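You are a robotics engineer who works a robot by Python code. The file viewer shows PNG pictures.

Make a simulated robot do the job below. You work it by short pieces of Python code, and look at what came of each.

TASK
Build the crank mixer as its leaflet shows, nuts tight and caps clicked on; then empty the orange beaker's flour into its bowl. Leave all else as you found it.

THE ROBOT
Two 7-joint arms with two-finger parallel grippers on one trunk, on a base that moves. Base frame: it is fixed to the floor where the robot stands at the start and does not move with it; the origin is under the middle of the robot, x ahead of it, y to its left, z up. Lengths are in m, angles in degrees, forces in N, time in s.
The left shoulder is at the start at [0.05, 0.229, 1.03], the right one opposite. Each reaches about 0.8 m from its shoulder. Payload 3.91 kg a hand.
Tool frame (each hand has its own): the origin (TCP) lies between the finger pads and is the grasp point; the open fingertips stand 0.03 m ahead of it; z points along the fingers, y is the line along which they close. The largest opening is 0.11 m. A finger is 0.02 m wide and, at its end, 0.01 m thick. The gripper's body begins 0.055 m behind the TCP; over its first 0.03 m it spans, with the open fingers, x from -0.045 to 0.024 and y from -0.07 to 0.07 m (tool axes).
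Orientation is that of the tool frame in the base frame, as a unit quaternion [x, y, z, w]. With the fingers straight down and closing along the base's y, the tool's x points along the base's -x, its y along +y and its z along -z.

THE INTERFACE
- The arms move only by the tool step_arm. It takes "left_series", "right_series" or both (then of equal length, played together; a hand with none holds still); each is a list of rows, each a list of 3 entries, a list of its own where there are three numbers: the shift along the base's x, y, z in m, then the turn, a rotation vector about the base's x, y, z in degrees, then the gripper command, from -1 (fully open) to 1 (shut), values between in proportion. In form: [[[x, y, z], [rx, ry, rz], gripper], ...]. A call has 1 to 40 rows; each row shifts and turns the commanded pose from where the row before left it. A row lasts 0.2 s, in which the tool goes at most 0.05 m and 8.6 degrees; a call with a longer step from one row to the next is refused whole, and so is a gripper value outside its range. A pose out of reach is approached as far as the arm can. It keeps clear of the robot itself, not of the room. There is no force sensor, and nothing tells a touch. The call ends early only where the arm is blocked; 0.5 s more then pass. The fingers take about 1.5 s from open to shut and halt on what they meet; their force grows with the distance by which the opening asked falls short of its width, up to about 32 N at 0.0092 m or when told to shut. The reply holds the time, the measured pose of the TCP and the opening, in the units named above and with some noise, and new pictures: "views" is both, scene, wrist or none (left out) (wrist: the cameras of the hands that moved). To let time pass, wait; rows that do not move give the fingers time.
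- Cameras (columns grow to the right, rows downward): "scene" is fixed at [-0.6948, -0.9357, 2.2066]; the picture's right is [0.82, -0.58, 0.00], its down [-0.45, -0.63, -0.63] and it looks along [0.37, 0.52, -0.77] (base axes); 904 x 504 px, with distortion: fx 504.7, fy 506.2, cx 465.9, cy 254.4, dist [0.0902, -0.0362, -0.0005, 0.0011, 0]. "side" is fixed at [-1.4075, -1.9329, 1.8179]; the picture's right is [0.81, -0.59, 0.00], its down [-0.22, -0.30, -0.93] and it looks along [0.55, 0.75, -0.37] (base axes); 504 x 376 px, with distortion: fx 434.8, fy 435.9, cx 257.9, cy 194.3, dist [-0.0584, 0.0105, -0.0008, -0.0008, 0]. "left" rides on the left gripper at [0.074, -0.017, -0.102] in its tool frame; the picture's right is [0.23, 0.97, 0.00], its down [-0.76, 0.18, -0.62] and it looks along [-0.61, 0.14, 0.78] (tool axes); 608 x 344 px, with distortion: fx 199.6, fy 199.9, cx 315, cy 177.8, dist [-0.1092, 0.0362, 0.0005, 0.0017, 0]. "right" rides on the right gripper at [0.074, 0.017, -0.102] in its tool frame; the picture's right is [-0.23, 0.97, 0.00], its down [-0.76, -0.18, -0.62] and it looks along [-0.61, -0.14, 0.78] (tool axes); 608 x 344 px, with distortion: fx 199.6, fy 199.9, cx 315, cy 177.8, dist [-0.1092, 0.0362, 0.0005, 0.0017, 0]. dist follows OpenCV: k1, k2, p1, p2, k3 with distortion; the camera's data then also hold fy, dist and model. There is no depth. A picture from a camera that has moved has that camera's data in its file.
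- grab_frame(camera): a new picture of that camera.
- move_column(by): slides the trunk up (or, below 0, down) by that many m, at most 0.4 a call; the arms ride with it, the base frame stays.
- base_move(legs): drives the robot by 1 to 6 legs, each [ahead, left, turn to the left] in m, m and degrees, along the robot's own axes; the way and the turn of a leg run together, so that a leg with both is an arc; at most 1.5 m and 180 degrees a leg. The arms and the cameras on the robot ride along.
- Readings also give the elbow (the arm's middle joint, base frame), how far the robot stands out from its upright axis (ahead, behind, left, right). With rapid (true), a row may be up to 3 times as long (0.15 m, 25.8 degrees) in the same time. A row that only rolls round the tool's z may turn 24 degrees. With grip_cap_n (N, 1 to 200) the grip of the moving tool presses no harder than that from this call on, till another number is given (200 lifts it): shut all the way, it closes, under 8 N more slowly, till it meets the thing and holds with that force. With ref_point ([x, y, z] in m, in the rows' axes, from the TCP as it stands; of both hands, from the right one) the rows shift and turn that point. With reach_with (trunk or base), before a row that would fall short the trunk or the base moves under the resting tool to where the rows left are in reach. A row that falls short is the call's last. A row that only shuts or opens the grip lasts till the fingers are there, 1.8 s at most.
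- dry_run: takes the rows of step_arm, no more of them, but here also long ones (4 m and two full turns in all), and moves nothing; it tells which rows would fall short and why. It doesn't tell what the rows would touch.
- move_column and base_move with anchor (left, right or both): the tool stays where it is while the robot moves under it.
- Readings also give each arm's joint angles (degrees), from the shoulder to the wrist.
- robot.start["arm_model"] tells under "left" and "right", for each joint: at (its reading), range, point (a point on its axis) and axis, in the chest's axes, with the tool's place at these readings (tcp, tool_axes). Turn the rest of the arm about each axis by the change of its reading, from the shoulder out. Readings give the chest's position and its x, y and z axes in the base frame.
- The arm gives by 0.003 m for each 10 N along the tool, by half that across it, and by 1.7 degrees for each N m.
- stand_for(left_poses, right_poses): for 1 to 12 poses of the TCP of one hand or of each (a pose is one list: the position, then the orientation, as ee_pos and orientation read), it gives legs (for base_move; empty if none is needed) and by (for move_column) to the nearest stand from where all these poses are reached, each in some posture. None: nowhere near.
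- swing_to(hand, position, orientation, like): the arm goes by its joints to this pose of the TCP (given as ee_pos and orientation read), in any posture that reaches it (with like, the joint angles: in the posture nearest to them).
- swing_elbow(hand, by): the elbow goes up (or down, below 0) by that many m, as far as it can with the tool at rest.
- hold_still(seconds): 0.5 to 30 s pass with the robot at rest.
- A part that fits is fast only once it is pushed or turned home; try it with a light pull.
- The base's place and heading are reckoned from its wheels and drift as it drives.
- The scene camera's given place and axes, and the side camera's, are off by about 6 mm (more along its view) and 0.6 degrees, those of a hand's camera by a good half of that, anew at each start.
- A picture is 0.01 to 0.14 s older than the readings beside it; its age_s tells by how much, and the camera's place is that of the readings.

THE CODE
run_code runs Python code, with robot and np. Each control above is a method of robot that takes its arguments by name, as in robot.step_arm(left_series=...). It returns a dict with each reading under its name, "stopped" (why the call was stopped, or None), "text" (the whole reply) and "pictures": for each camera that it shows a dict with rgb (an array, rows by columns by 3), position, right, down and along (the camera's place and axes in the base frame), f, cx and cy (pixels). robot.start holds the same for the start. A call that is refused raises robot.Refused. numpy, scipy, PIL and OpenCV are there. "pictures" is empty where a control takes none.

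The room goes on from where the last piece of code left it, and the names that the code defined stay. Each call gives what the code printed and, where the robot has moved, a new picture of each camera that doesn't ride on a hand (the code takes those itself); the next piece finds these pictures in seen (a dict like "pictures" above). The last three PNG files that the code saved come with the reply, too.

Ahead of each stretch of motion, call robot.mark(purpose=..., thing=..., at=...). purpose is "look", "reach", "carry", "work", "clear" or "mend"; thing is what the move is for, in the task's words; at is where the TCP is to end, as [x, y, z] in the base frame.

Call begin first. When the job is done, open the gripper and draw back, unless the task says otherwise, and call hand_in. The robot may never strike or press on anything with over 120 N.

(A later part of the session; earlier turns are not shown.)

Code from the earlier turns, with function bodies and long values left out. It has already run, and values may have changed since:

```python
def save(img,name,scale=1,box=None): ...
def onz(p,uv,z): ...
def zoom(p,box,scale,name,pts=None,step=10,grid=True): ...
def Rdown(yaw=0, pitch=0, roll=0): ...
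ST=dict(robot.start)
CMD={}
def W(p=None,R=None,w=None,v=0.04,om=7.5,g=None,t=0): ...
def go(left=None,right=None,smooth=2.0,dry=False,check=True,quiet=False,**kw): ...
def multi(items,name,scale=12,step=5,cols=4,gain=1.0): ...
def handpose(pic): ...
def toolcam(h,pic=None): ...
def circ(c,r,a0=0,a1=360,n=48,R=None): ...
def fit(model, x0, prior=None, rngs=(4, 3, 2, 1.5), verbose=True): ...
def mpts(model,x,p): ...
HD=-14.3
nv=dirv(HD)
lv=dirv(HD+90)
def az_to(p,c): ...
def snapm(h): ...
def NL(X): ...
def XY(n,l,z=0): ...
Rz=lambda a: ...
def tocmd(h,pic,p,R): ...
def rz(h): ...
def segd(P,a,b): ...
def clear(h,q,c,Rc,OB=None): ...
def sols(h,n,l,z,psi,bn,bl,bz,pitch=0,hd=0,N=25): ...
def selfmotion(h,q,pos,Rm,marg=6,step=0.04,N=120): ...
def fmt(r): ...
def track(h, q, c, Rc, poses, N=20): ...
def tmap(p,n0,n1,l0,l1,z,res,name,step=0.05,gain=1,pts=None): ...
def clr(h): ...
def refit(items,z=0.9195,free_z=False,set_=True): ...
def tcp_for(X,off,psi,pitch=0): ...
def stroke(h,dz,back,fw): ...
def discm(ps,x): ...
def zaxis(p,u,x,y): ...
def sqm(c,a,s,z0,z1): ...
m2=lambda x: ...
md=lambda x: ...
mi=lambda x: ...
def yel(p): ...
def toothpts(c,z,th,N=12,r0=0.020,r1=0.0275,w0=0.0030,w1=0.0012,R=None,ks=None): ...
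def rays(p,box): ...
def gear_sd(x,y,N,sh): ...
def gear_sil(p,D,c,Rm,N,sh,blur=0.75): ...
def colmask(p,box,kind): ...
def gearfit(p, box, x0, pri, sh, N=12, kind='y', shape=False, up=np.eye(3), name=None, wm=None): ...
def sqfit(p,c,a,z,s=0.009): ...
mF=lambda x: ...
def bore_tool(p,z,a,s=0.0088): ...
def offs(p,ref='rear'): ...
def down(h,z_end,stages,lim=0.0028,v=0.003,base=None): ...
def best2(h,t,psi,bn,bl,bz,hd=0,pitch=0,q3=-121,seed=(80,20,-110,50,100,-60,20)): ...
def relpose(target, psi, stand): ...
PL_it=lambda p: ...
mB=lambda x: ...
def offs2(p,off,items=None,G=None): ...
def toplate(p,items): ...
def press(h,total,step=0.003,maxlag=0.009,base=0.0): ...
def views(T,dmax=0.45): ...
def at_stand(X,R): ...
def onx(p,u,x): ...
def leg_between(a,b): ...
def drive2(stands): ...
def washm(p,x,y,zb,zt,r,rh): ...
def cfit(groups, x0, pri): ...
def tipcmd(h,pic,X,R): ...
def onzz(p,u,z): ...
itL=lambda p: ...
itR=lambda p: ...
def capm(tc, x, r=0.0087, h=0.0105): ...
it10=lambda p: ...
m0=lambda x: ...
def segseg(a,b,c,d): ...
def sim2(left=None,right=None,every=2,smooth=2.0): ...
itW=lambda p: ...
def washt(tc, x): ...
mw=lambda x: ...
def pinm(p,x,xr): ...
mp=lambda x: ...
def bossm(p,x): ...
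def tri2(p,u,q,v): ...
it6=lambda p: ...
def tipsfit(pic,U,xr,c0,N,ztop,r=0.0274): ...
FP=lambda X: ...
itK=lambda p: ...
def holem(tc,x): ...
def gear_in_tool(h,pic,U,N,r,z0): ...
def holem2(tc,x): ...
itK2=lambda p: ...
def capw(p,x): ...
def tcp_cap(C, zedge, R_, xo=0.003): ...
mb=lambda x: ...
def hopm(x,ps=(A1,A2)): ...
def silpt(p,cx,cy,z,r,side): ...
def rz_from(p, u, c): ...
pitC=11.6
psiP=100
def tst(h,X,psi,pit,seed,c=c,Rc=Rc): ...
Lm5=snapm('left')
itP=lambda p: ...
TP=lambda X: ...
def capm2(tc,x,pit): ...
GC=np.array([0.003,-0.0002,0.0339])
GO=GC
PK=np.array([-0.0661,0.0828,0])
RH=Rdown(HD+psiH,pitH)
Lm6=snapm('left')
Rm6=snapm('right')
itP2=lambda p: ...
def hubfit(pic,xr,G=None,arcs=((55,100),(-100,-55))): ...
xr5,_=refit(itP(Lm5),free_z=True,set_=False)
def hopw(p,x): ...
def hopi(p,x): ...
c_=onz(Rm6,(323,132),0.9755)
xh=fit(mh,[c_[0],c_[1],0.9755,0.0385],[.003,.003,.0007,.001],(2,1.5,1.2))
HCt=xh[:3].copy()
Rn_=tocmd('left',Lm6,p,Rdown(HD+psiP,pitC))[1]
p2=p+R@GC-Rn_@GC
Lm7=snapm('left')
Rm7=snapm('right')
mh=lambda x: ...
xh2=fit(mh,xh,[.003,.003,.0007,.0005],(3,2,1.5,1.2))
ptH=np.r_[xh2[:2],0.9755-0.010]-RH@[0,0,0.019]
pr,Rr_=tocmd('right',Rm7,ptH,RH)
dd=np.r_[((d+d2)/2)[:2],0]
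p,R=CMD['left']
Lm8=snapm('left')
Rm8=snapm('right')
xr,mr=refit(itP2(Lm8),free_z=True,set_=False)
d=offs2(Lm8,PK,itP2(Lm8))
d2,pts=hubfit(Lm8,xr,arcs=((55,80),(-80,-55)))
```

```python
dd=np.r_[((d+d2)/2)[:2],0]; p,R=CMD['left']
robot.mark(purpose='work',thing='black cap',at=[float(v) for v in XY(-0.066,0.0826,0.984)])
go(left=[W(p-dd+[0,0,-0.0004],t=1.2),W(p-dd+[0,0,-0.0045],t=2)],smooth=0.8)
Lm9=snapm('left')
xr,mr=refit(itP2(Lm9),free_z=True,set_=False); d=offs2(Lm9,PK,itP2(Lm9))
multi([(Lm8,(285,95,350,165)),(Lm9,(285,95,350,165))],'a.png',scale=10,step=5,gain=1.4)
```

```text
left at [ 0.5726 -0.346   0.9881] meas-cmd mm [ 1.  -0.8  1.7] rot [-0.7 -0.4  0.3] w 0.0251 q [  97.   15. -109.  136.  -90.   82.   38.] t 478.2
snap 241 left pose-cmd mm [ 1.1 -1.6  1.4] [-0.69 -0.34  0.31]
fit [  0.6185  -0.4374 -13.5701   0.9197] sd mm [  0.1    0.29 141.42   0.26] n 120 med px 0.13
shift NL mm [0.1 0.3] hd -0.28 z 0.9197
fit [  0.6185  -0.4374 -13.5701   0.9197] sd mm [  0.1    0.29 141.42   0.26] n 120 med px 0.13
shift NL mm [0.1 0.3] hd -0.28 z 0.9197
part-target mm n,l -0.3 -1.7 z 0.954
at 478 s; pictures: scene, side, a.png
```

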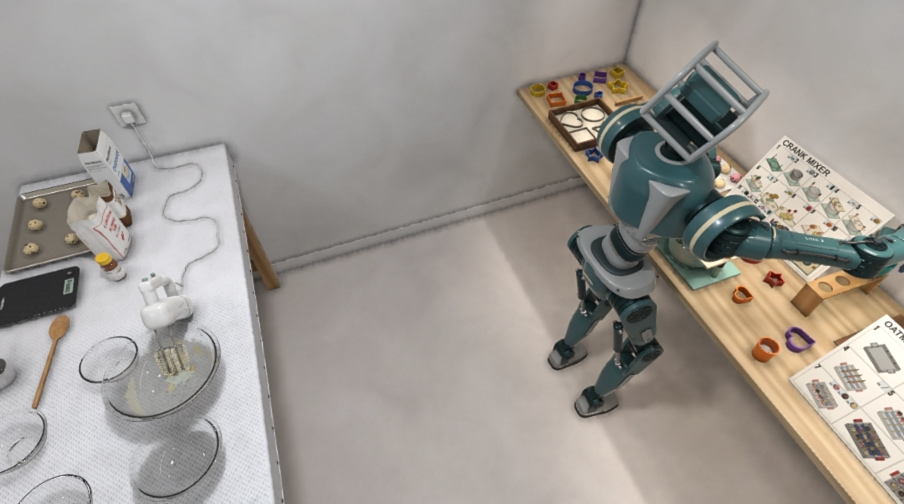

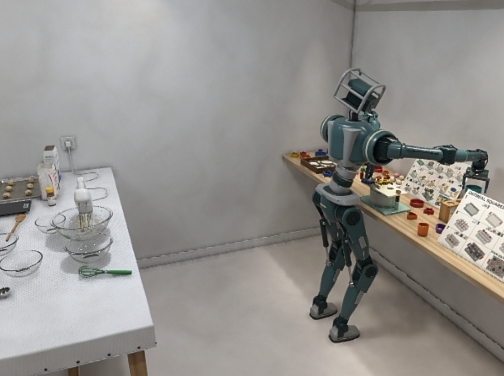

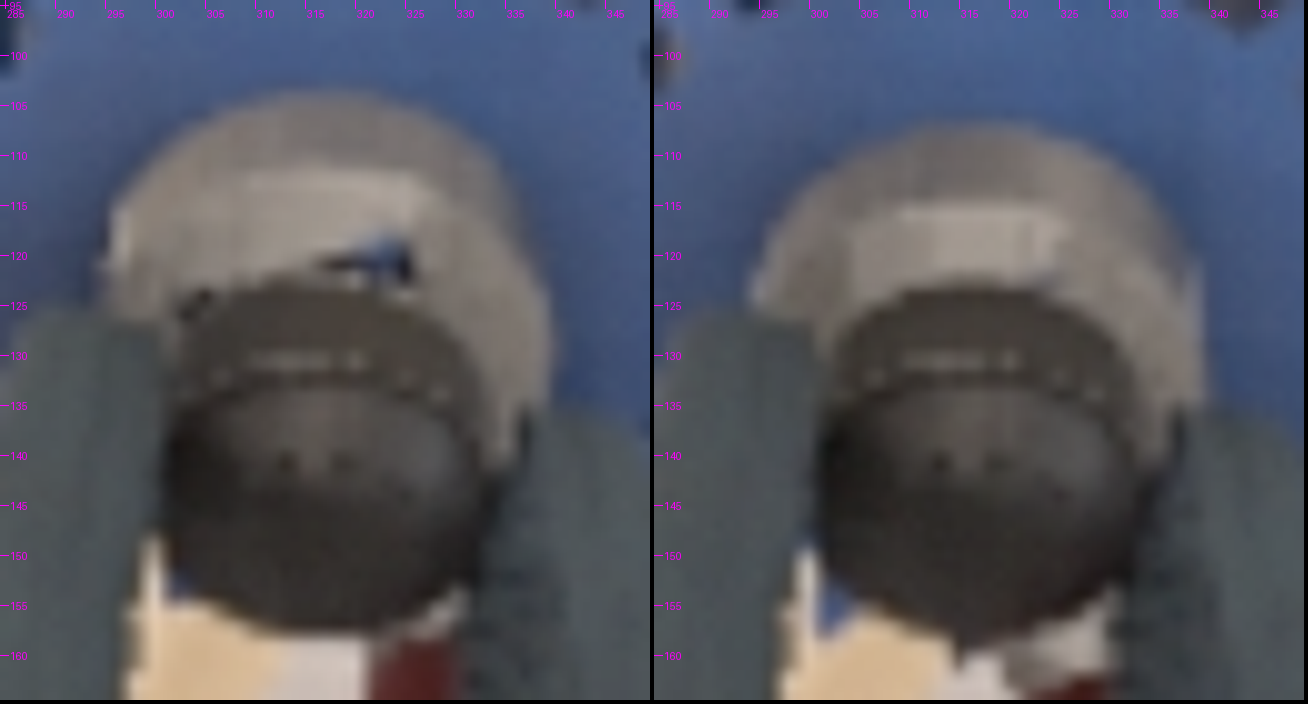

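```python
d2,pts=hubfit(Lm9,xr,arcs=((55,75),(-75,-55)))
p,R=CMD['left']; go(left=[W(p+0.0005*lv+[0,0,-0.0025],t=1.5)],smooth=0.4)
lg=press('left',0.012,step=0.003,maxlag=0.0075,base=0.0012)
Lm10=snapm('left')
xr,mr=refit(itP2(Lm10),free_z=True,set_=False); d=offs2(Lm10,PK,itP2(Lm10))
multi([(Lm9,(285,95,350,165)),(Lm10,(285,95,350,165))],'a.png',scale=10,step=5,gain=1.4)
```

```text
hub in plate [-0.0665  0.0817  0.    ] r 0.018 part-hub mm 0.1 -0.6
left at [ 0.5727 -0.346   0.988 ] meas-cmd mm [ 1.  -1.3  4.1] rot [-0.6 -0.2  0.1] w 0.0251 q [  97.   15. -109.  136.  -90.   82.   38.] t 478.8
z 0.9858 lag 3.7 mm  w 0.0251
z 0.9858 lag 6.7 mm  w 0.0251
z 0.9830 lag 6.9 mm  w 0.0246
z 0.9821 lag 9.0 mm  w 0.0246
snap 242 left pose-cmd mm [ 0.7 -1.8 10. ] [-0.52 -0.5   0.27]
fit [  0.6152  -0.4417 -13.1125   0.9243] sd mm [  0.1    0.32 150.76   0.25] n 108 med px 0.12
shift NL mm [-2.1 -4.7] hd 0.18 z 0.9243
fit [  0.6152  -0.4417 -13.1125   0.9243] sd mm [  0.1    0.32 150.76   0.25] n 108 med px 0.12
shift NL mm [-2.1 -4.7] hd 0.18 z 0.9243
part-target mm n,l 2.4 4.1 z 0.9481
at 481 s; pictures: scene, side, a.png
```

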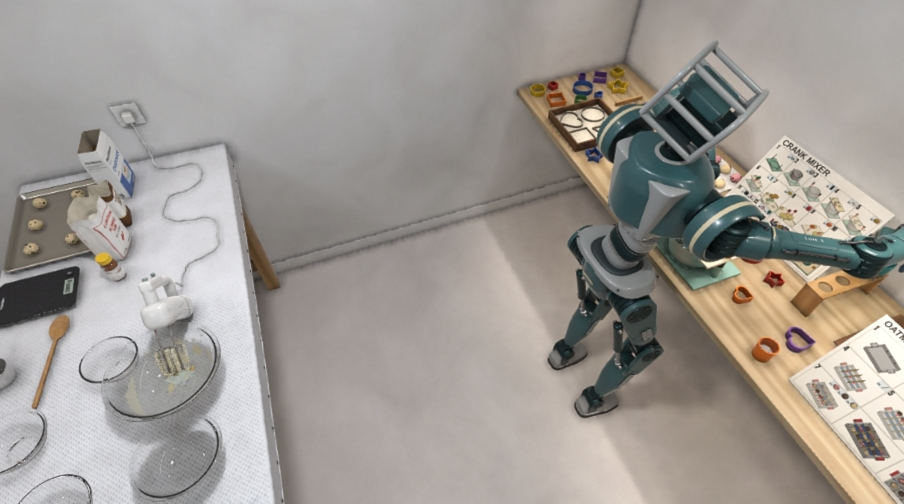

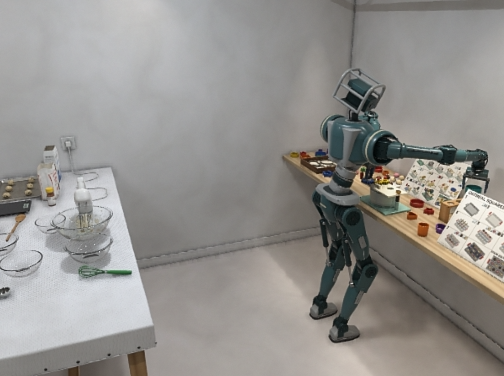

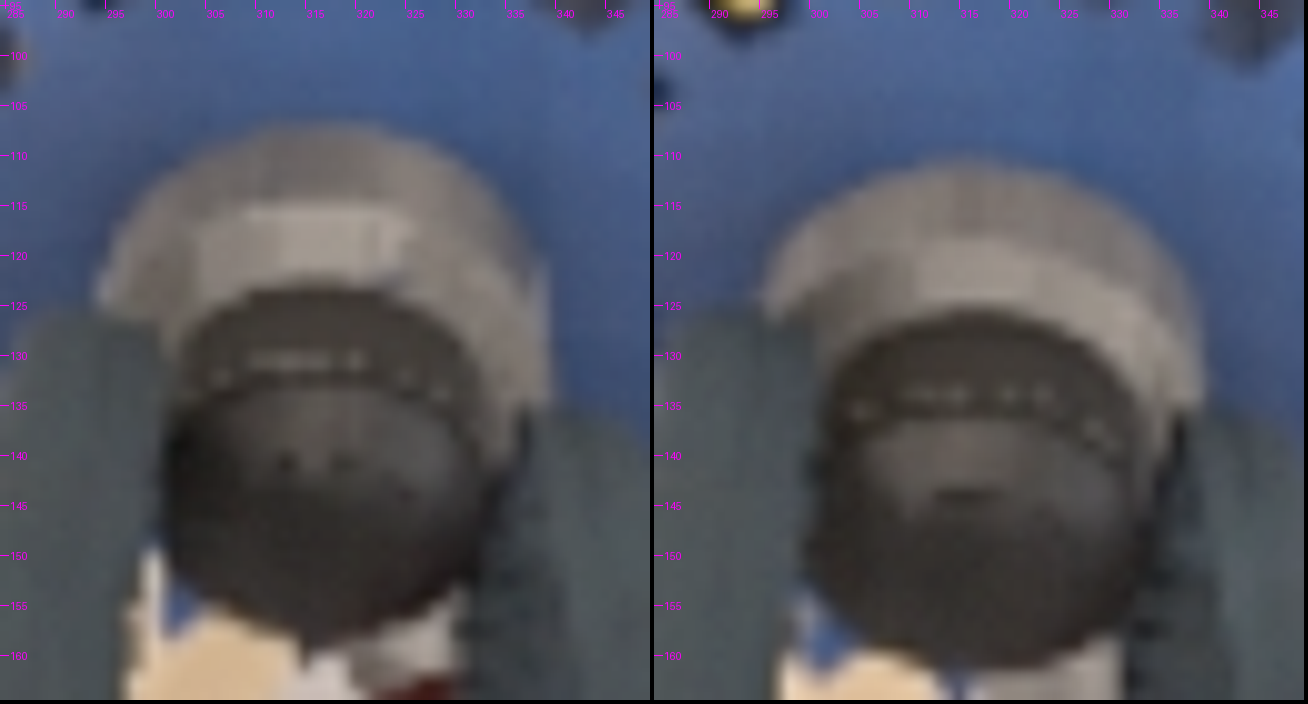

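```python
p,R=CMD['left']
go(left=[W(np.r_[p[:2],0.9805],t=2),W(np.r_[p[:2],0.9848],t=2.5)],smooth=0.6)
Lm11=snapm('left')
multi([(Lm10,(265,70,375,175)),(Lm11,(265,70,375,175))],'a.png',scale=7,step=10,gain=1.4)
multi([(Lm10,(0,0,608,200)),(Lm11,(0,0,608,200))],'b.png',scale=2.3,step=50,cols=1)
```

```text
left at [ 0.5717 -0.3447  0.9848] meas-cmd mm [0. 0. 0.] rot [-0.7 -0.1  0.4] w 0.0249 q [  96.   15. -109.  136.  -91.   82.   38.] t 482.7
snap 243 left pose-cmd mm [ 0.1 -1.4 -0.5] [-0.78 -0.19  0.3 ]
at 483 s; pictures: scene, side, a.png, b.png
```

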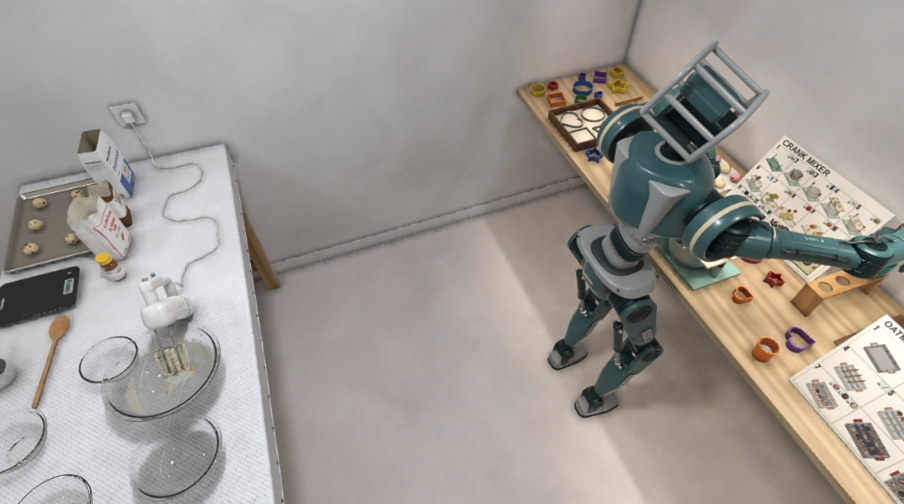

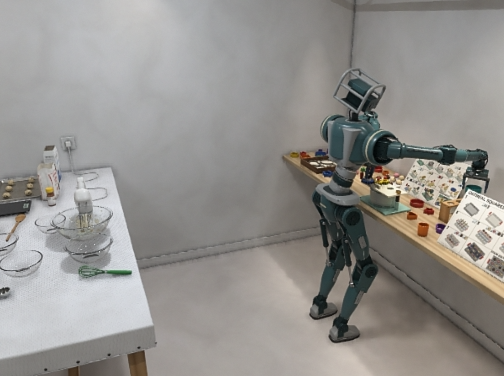

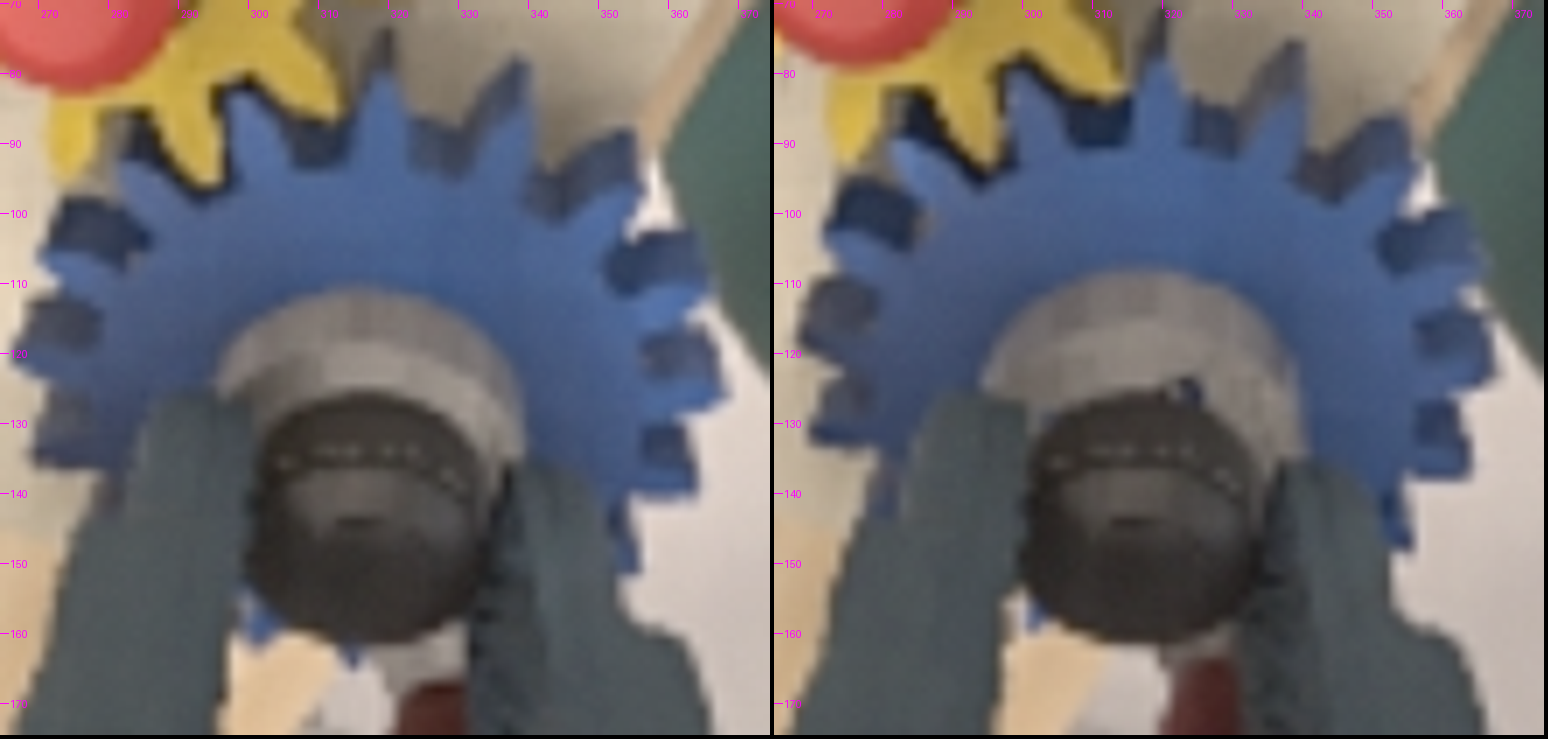

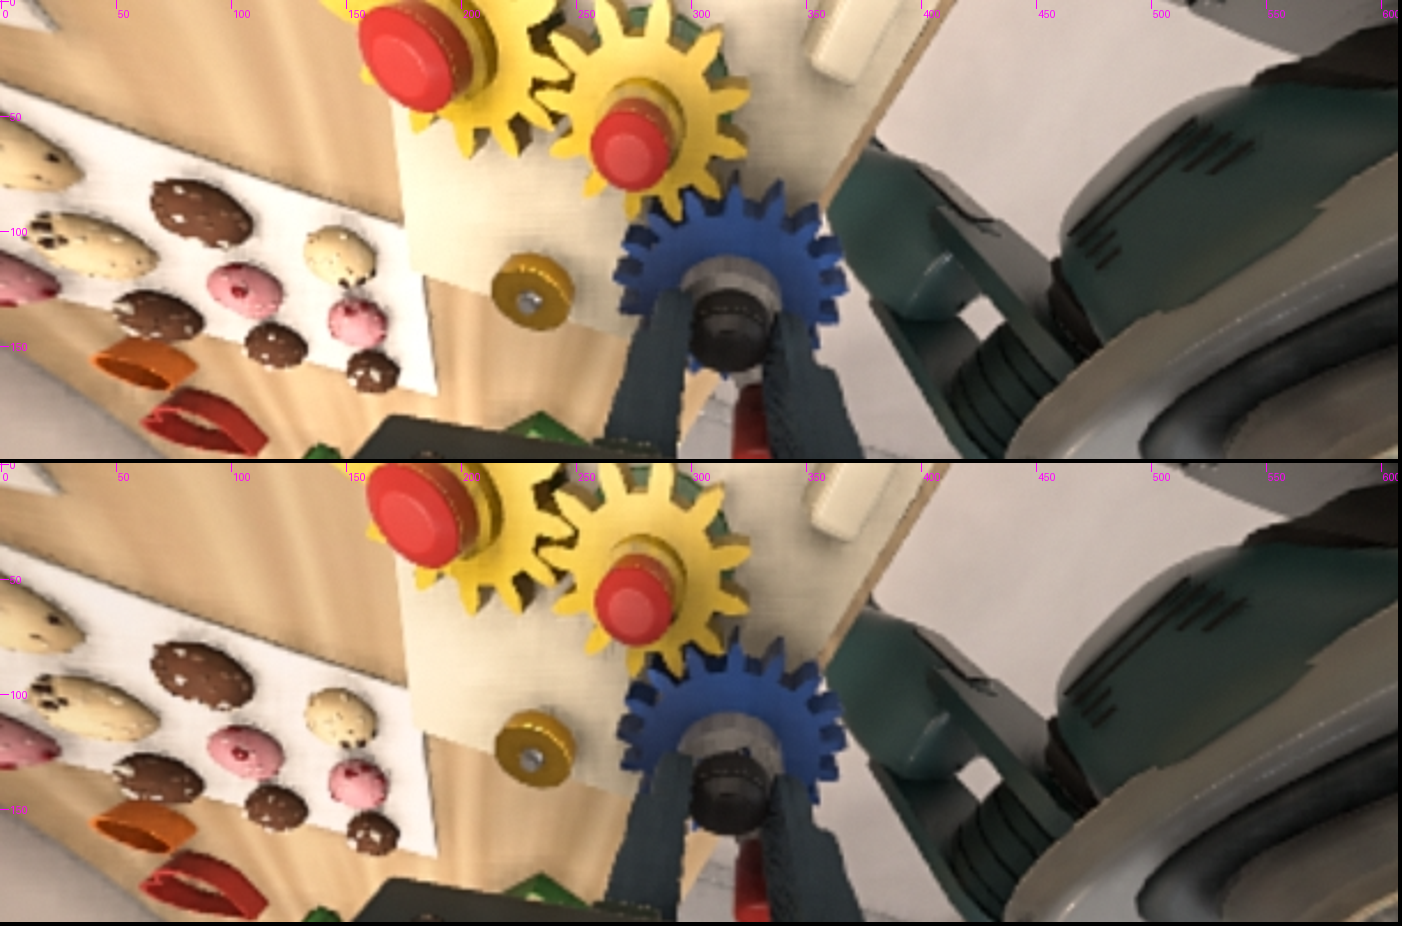

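```python
robot.mark(purpose='mend',thing='black cap',at=[float(v) for v in XY(-0.066,0.0826,0.984)])
p,R=CMD['left']
go(left=[W(p+[0,0,0.0065],t=2)],smooth=0.8)
Lm12=snapm('left')
tc=toolcam('left',Lm12); mc=lambda x:capm2(tc,x,pitC)
xc=fit(mc,[0.0023,-0.0002,0.0304,0,0.0126,0.0105],[.001,.001,.001,0.5,.0002,.0003],(3,2,1.5,1.2))
GC2=xc[:3].copy(); GO=GC2
xr,mr=refit(itP2(Lm12),free_z=True,set_=False); d=offs2(Lm12,PK,itP2(Lm12)); d2,pts=hubfit(Lm12,xr,arcs=((55,80),(-80,-55)))
zoom(Lm12,(285,90,350,170),11,'a.png',np.vstack([pts,mpts(mc,xc,tc)]),step=5)
```

```text
left at [ 0.5713 -0.3432  0.9909] meas-cmd mm [-0.4  1.5 -0.4] rot [-0.2 -0.3  0.1] w 0.0249 q [  97.   16. -108.  136.  -90.   83.   38.] t 483.8
snap 244 left pose-cmd mm [ 0.4  1.4 -0.4] [-0.28 -0.31  0.19]
fit [0.0022 0.0001 0.0303 0.0159 0.0126 0.0105] sd mm [  0.44   0.19   0.81 490.45   0.13   0.27] n 30 med px 0.2
fit [  0.6171  -0.4375 -13.563    0.9187] sd mm [  0.09   0.29 140.05   0.26] n 120 med px 0.12
shift NL mm [-1.2 -0.1] hd -0.27 z 0.9187
fit [  0.6171  -0.4375 -13.563    0.9187] sd mm [  0.09   0.29 140.05   0.26] n 120 med px 0.12
shift NL mm [-1.2 -0.1] hd -0.27 z 0.9187
part-target mm n,l -0.6 2.2 z 0.9608
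hub in plate [-0.0659  0.0827  0.    ] r 0.0182 part-hub mm -0.8 2.3
at 484 s; pictures: scene, side, a.png
```

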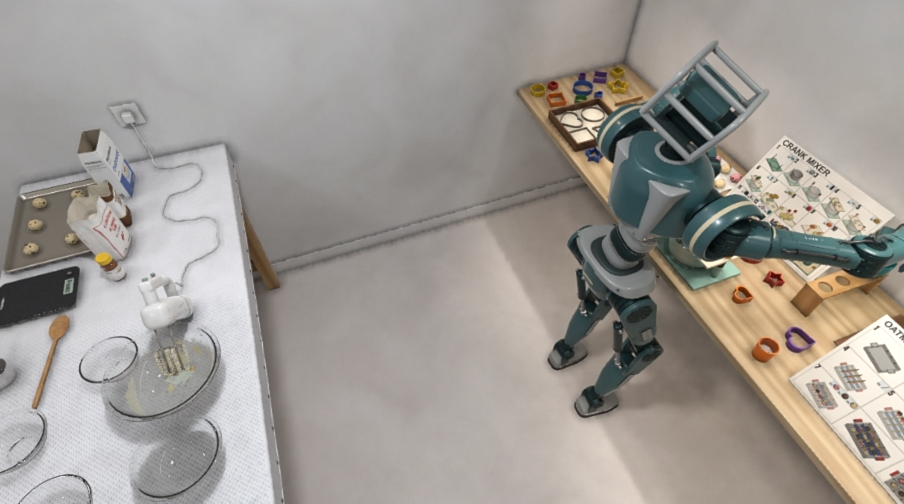

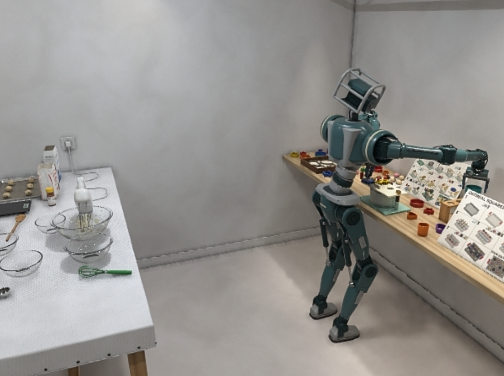

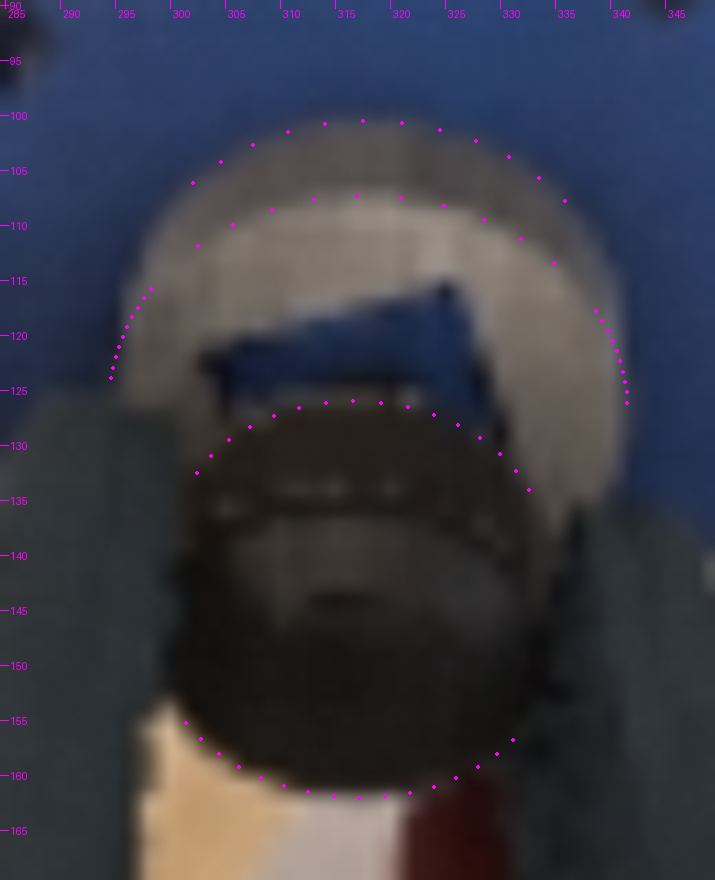

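```python
dd=np.r_[((d+d2)/2)[:2],0]; p,R=CMD['left']
go(left=[W(p-0.7*dd+[0,0,-0.003],t=2.5)],smooth=0.8)
Lm13=snapm('left')
xr,mr=refit(itP2(Lm13),free_z=True,set_=False); d=offs2(Lm13,PK,itP2(Lm13)); d2,pts=hubfit(Lm13,xr,arcs=((55,80),(-80,-55)))
```

```text
left at [ 0.5724 -0.3442  0.9902] meas-cmd mm [0.6 2.2 1.9] rot [-0.2 -0.3  0.1] w 0.0249 q [  97.   15. -108.  136.  -90.   83.   38.] t 484.7
snap 245 left pose-cmd mm [0.9 0.9 1.3] [-0.24 -0.25  0.2 ]
fit [  0.6173  -0.4372 -13.4868   0.9184] sd mm [  0.1    0.29 141.6    0.26] n 118 med px 0.12
shift NL mm [-1.1  0.2] hd -0.19 z 0.9184
fit [  0.6173  -0.4372 -13.4868   0.9184] sd mm [  0.1    0.29 141.6    0.26] n 118 med px 0.12
shift NL mm [-1.1  0.2] hd -0.19 z 0.9184
part-target mm n,l 0.5 0.0 z 0.9595
hub in plate [-0.066   0.0823  0.    ] r 0.018 part-hub mm 0.4 0.6
at 485 s; pictures: scene, side
```

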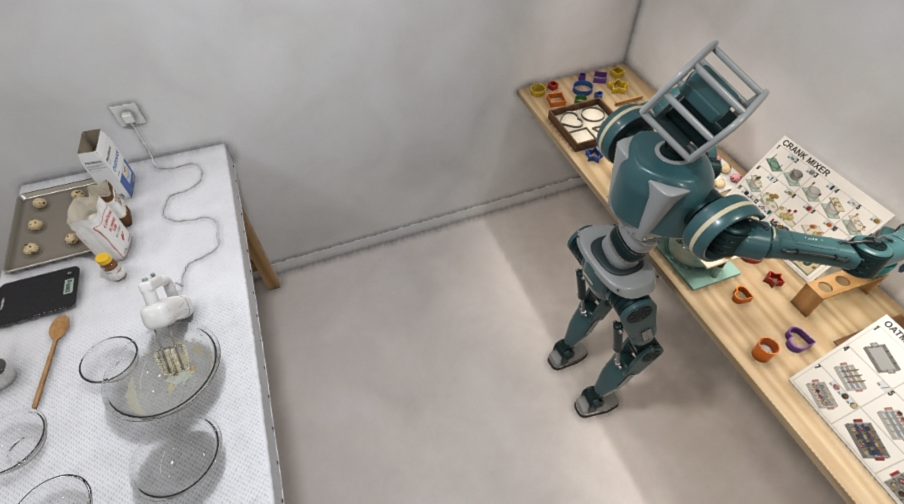

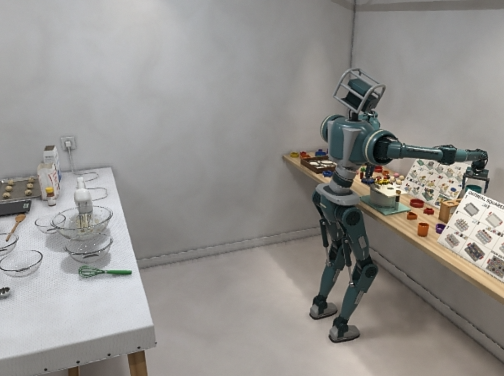

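```python
p,R=CMD['left']
robot.mark(purpose='work',thing='black cap',at=[float(v) for v in XY(-0.066,0.0826,0.982)])
go(left=[W(p+[0,0,-0.005],t=2)],smooth=0.8)
logs=[]
for k in range(5):
    pic=snapm('left'); hp,hR=handpose(pic); lag=hp[2]-CMD['left'][0][2]-0.0013
    xr_,_=refit(itP2(pic),free_z=True,set_=False); logs.append((pic,hp[2],lag,hp[2]-xr_[3])); print('>>> z %.4f lag %.1f over plate %.1f w %.4f'%(hp[2],lag*1000,(hp[2]-xr_[3]-0.0301)*1000,ST['left_grip_width']))
    if lag>0.0055 or k==4: break
    p,R=CMD['left']; go(left=[W(p+[0,0,-0.0022],t=1)],smooth=0.2,quiet=True,check=False)
multi([(l_[0],(285,100,350,170)) for l_ in logs]+[(Lm10,(285,100,350,170))],'a.png',scale=7,step=10,gain=1.4,cols=3)
```

```text
left at [ 0.5729 -0.346   0.9821] meas-cmd mm [ 1.1  0.4 -1.2] rot [-0.2 -0.4  0.3] w 0.0249 q [  96.   15. -109.  135.  -91.   83.   38.] t 485.5
snap 246 left pose-cmd mm [ 0.9 -0.3 -0.9] [-0.26 -0.38  0.26]
fit [  0.6185  -0.4383 -13.157    0.9187] sd mm [  0.1    0.3  144.27   0.25] n 117 med px 0.13
shift NL mm [ 0.3 -0.6] hd 0.14 z 0.9187
>>> z 0.9824 lag -2.2 over plate 33.7 w 0.0249
snap 247 left pose-cmd mm [ 0.3 -0.1  0.9] [-0.26 -0.43  0.23]
fit [  0.6176  -0.4375 -13.5126   0.9186] sd mm [  0.09   0.3  145.95   0.26] n 117 med px 0.13
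shift NL mm [-0.8 -0. ] hd -0.22 z 0.9186
>>> z 0.9820 lag -0.4 over plate 33.2 w 0.0249
snap 248 left pose-cmd mm [0.9 0.2 2.1] [-0.3  -0.42  0.12]
fit [  0.6185  -0.4373 -13.4081   0.9187] sd mm [  0.09   0.3  143.     0.25] n 117 med px 0.12
shift NL mm [0.1 0.4] hd -0.11 z 0.9187
>>> z 0.9810 lag 0.8 over plate 32.2 w 0.0249
snap 249 left pose-cmd mm [0.9 0.2 4.4] [-0.31 -0.43  0.12]
fit [  0.6184  -0.4376 -13.3725   0.9189] sd mm [  0.09   0.3  144.69   0.25] n 115 med px 0.12
shift NL mm [0.1 0.1] hd -0.08 z 0.9189
>>> z 0.9811 lag 3.1 over plate 32.0 w 0.0249
snap 250 left pose-cmd mm [0.9 0.2 6.5] [-0.31 -0.43  0.12]
fit [  0.6184  -0.4376 -13.3277   0.9189] sd mm [  0.09   0.3  144.72   0.25] n 115 med px 0.12
shift NL mm [0.1 0.1] hd -0.03 z 0.9189
>>> z 0.9810 lag 5.2 over plate 32.0 w 0.0249
at 488 s; pictures: scene, side, a.png
```

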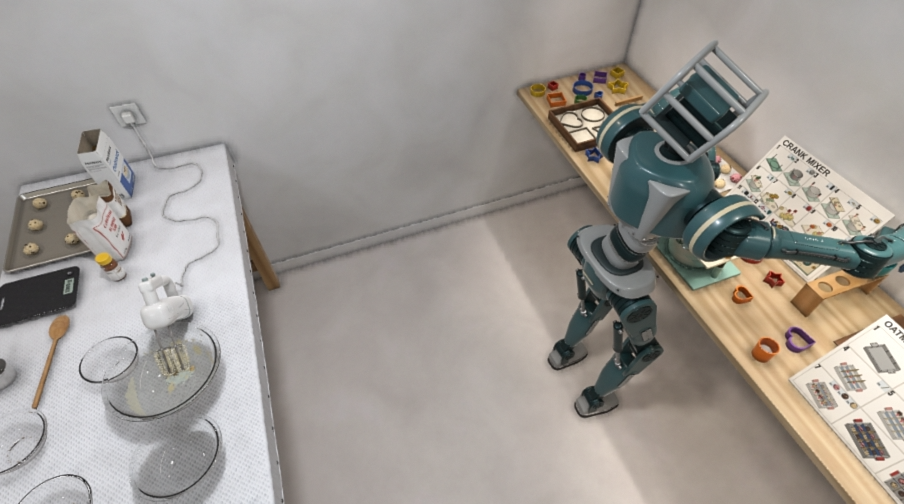

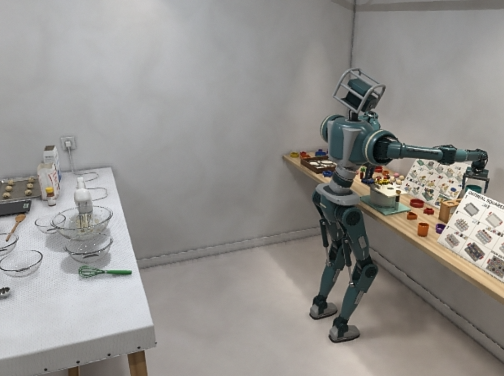

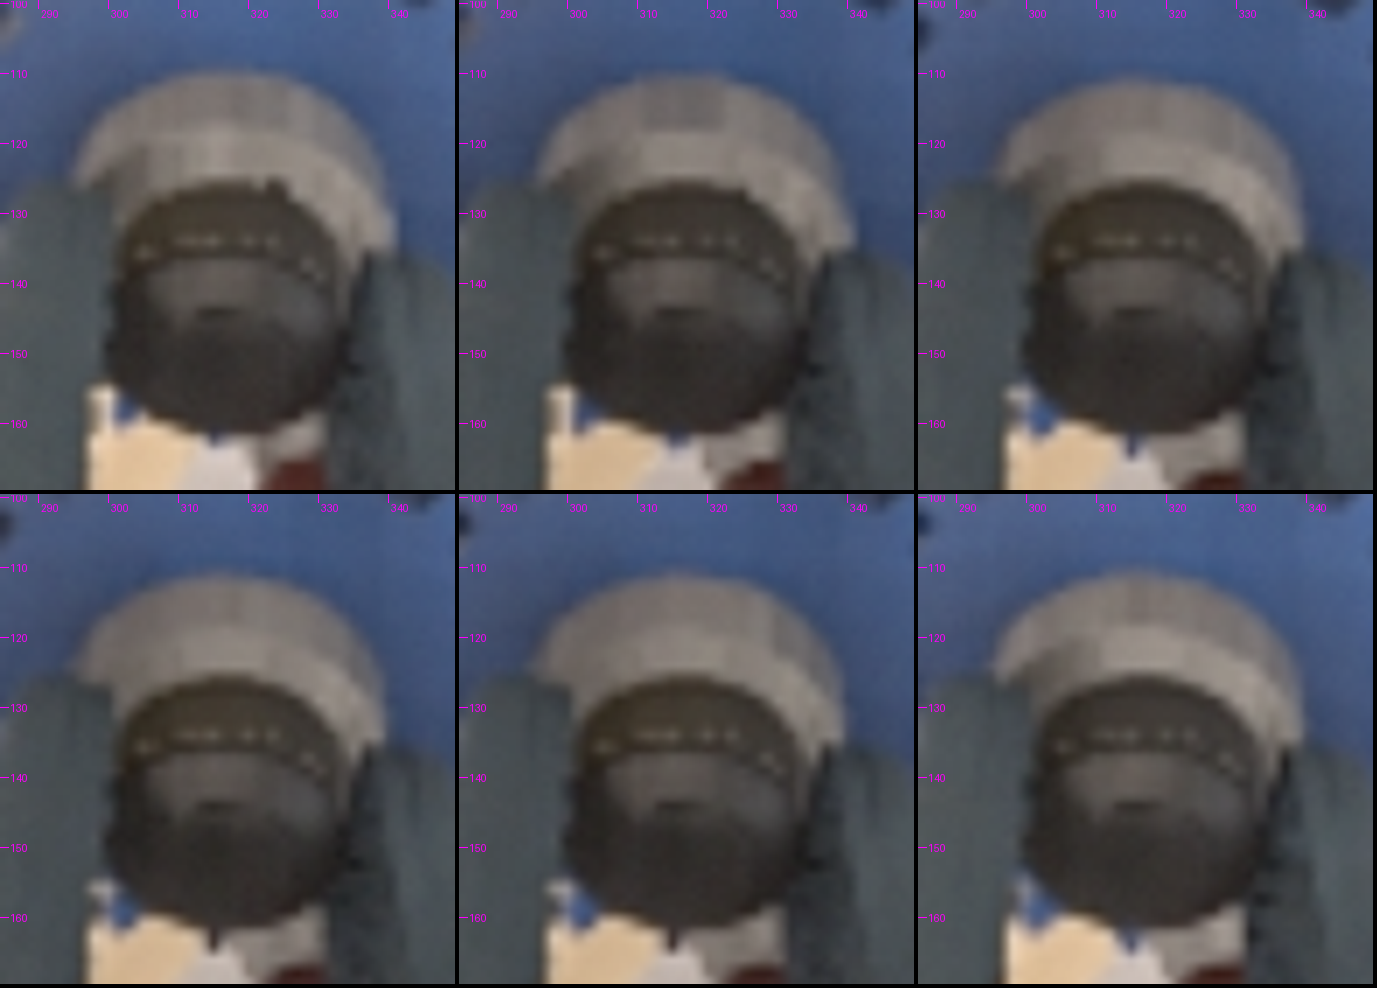

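```python
p,R=CMD['left']
go(left=[W(np.r_[p[:2],0.9795],t=1.5)],smooth=0.6)
Lm14=snapm('left')
go(left=[W(t=2),W(np.r_[p[:2],0.9855],t=3)],smooth=0.6,grip_cap_n=4)
Lm15=snapm('left')
multi([(Lm14,(265,70,375,175)),(Lm15,(265,70,375,175))],'a.png',scale=7,step=10,gain=1.4)
```

```text
left at [ 0.5729 -0.3457  0.9808] meas-cmd mm [1.1 0.7 1.3] rot [-0.3 -0.5  0.1] w 0.0249 q [  96.   15. -110.  135.  -91.   83.   38.] t 488.9
snap 251 left pose-cmd mm [0.9 0.3 1.6] [-0.34 -0.38  0.13]
left at [ 0.5721 -0.3443  0.9853] meas-cmd mm [ 0.3  2.1 -0.2] rot [-0.3 -0.4  0.1] w 0.0255 q [  96.   15. -109.  136.  -91.   83.   38.] t 490.6
snap 252 left pose-cmd mm [ 0.7  0.6 -0.2] [-0.41 -0.4   0.13]
at 491 s; pictures: scene, side, a.png
```

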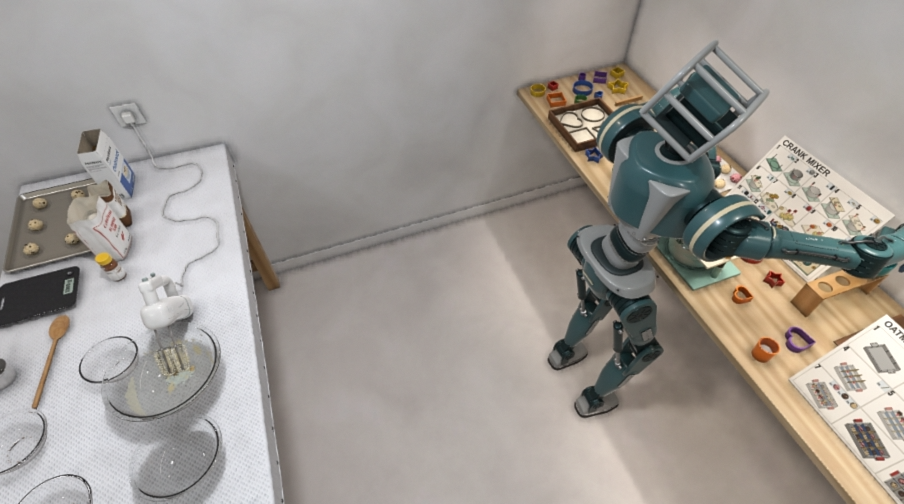

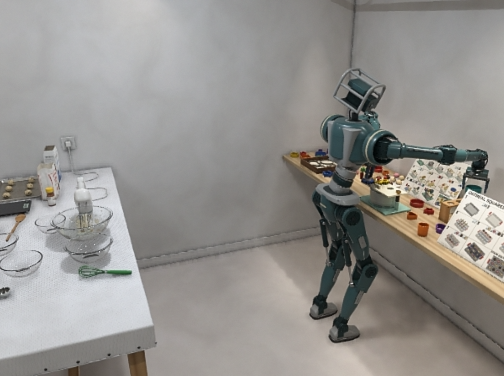

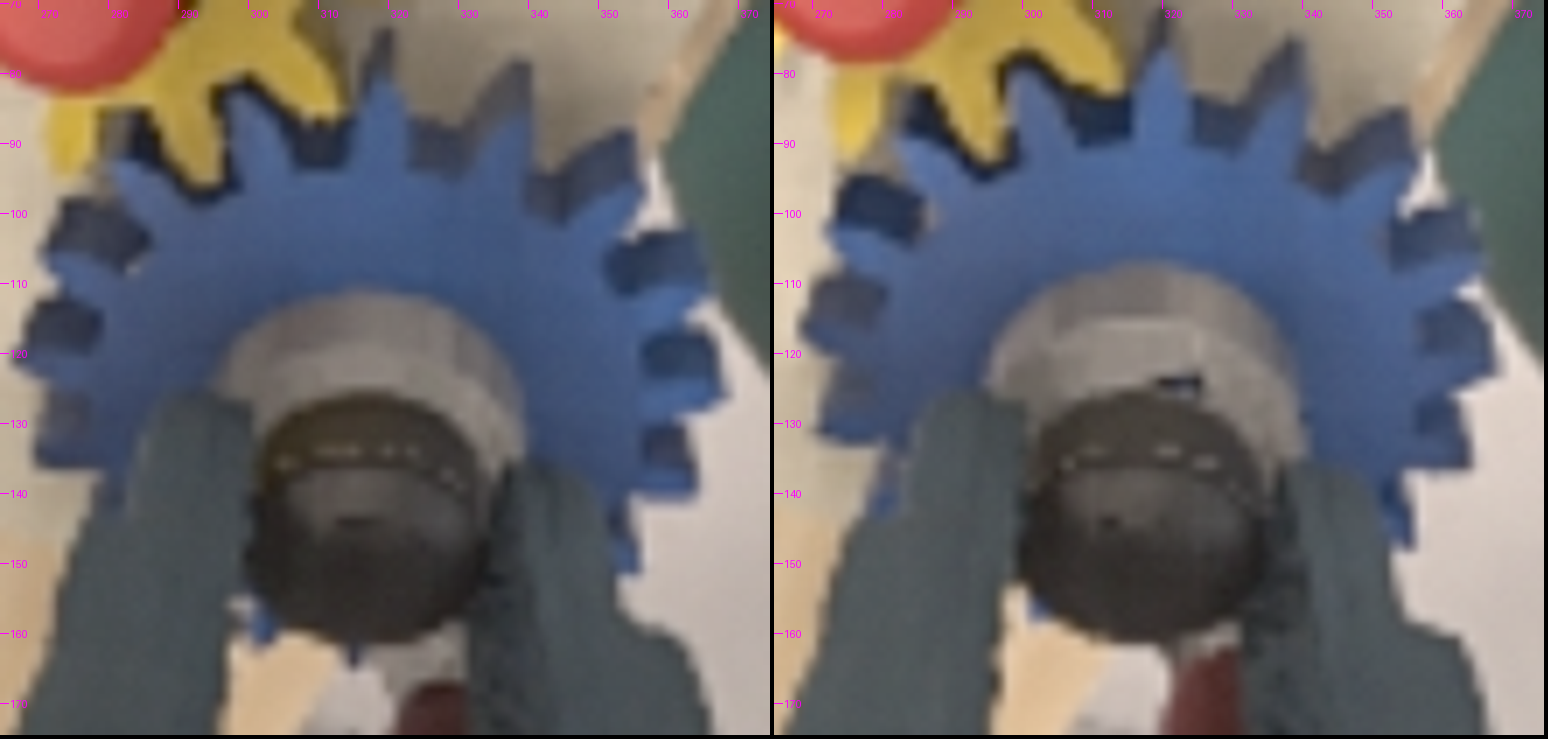

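```python
robot.mark(purpose='mend',thing='black cap',at=[float(v) for v in XY(-0.066,0.0826,0.982)])
p,R=CMD['left']
go(left=[W(p+[0,0,0.013],t=2.5),W(p+[0,0,0.005],t=2.5)],smooth=0.8,grip_cap_n=200)
Lm16=snapm('left')
tc=toolcam('left',Lm16); mc=lambda x:capm2(tc,x,pitC)
xc=fit(mc,np.r_[GC2,0,0.0126,0.0105],[.001,.001,.001,0.5,.0002,.0003],(3,2,1.5,1.2)); GO=xc[:3].copy()
xr,mr=refit(itP2(Lm16),free_z=True,set_=False); d=offs2(Lm16,PK,itP2(Lm16)); d2,pts=hubfit(Lm16,xr,arcs=((55,80),(-80,-55)))
zoom(Lm16,(285,90,350,170),11,'a.png',np.vstack([pts,mpts(mc,xc,tc)]),step=5)
```

```text
left at [ 0.5724 -0.3452  0.9917] meas-cmd mm [0.6 1.2 1.2] rot [-0.3 -0.4  0.1] w 0.0249 q [  97.   16. -108.  136.  -90.   83.   38.] t 492.0
snap 253 left pose-cmd mm [1.3 1.1 1.2] [-0.36 -0.38  0.19]
fit [ 0.0027 -0.0003  0.0304 -0.1554  0.0127  0.0106] sd mm [  0.44   0.18   0.81 490.02   0.13   0.27] n 32 med px 0.19
fit [  0.6181  -0.4377 -13.1577   0.9194] sd mm [  0.1    0.3  146.05   0.27] n 115 med px 0.13
shift NL mm [-0.1 -0.1] hd 0.14 z 0.9194
fit [  0.6181  -0.4377 -13.1577   0.9194] sd mm [  0.1    0.3  146.05   0.27] n 115 med px 0.13
shift NL mm [-0.1 -0.1] hd 0.14 z 0.9194
part-target mm n,l 0.9 0.6 z 0.9614
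hub in plate [-0.0659  0.0832  0.    ] r 0.0181 part-hub mm 0.7 0.2
at 492 s; pictures: scene, side, a.png
```

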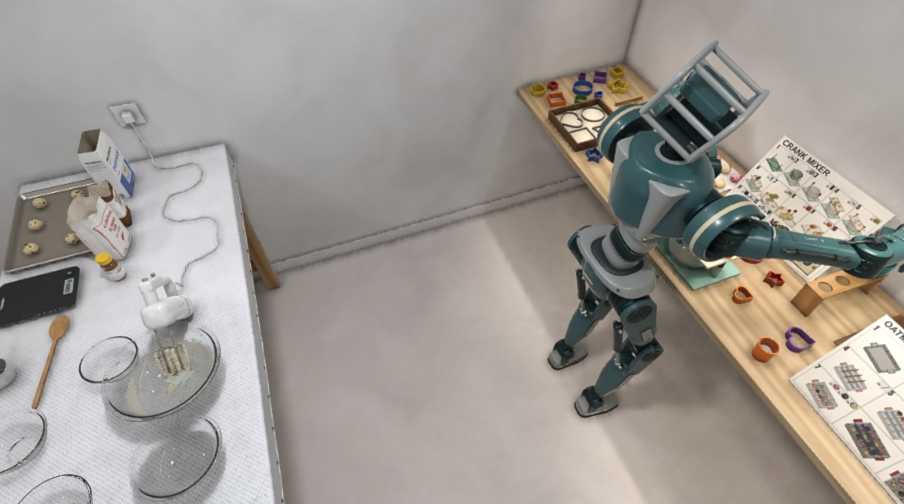

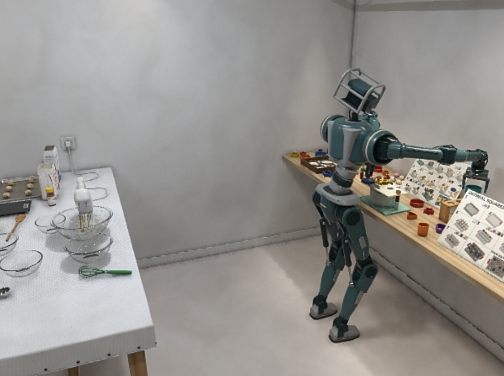

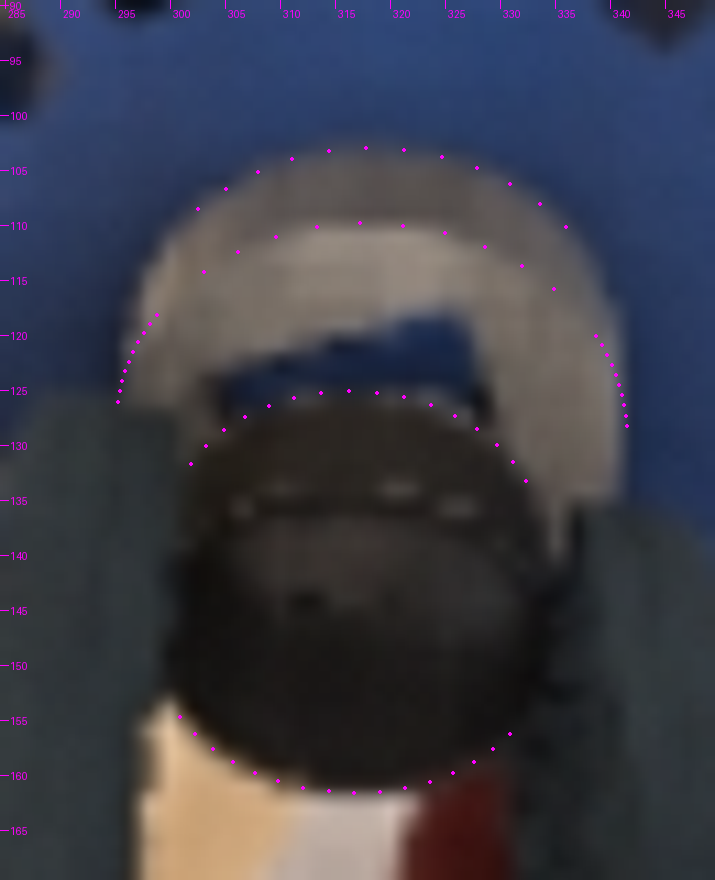

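```python
dd=np.r_[((d+d2)/2)[:2],0]; p,R=CMD['left']
go(left=[W(p-0.6*dd+[0,0,-0.002],t=1.2),W(np.r_[(p-0.6*dd)[:2],0.9803],t=3)],smooth=0.8)
Lm17=snapm('left'); hp,hR=handpose(Lm17)
if hp[2]<0.9828:
    p,R=CMD['left']
    go(left=[W(w=0.034,t=2),W(p+[0,0,0.023]+0.004*(Rz(HD+psiP)@[1,0,0]),t=3)],smooth=0.8)
Lm18=snapm('left')
multi([(Lm17,(275,80,365,175)),(Lm18,(275,70,365,165))],'a.png',scale=8,step=10,gain=1.5)
```

```text
left at [ 0.5729 -0.3478  0.9827] meas-cmd mm [ 1.6 -1.3  2.4] rot [-0.5 -0.4  0.1] w 0.0249 q [  96.   15. -109.  135.  -91.   83.   38.] t 493.2
snap 254 left pose-cmd mm [ 1.  -1.1  1.8] [-0.5  -0.36  0.14]
left at [ 0.5715 -0.3412  1.0039] meas-cmd mm [0.  1.3 0.6] rot [-0.4 -0.4  0.1] w 0.0339 q [  98.   17. -106.  137.  -88.   84.   38.] t 494.8
snap 255 left pose-cmd mm [0.4 0.9 0.3] [-0.51 -0.38  0.16]
at 495 s; pictures: scene, side, a.png
```

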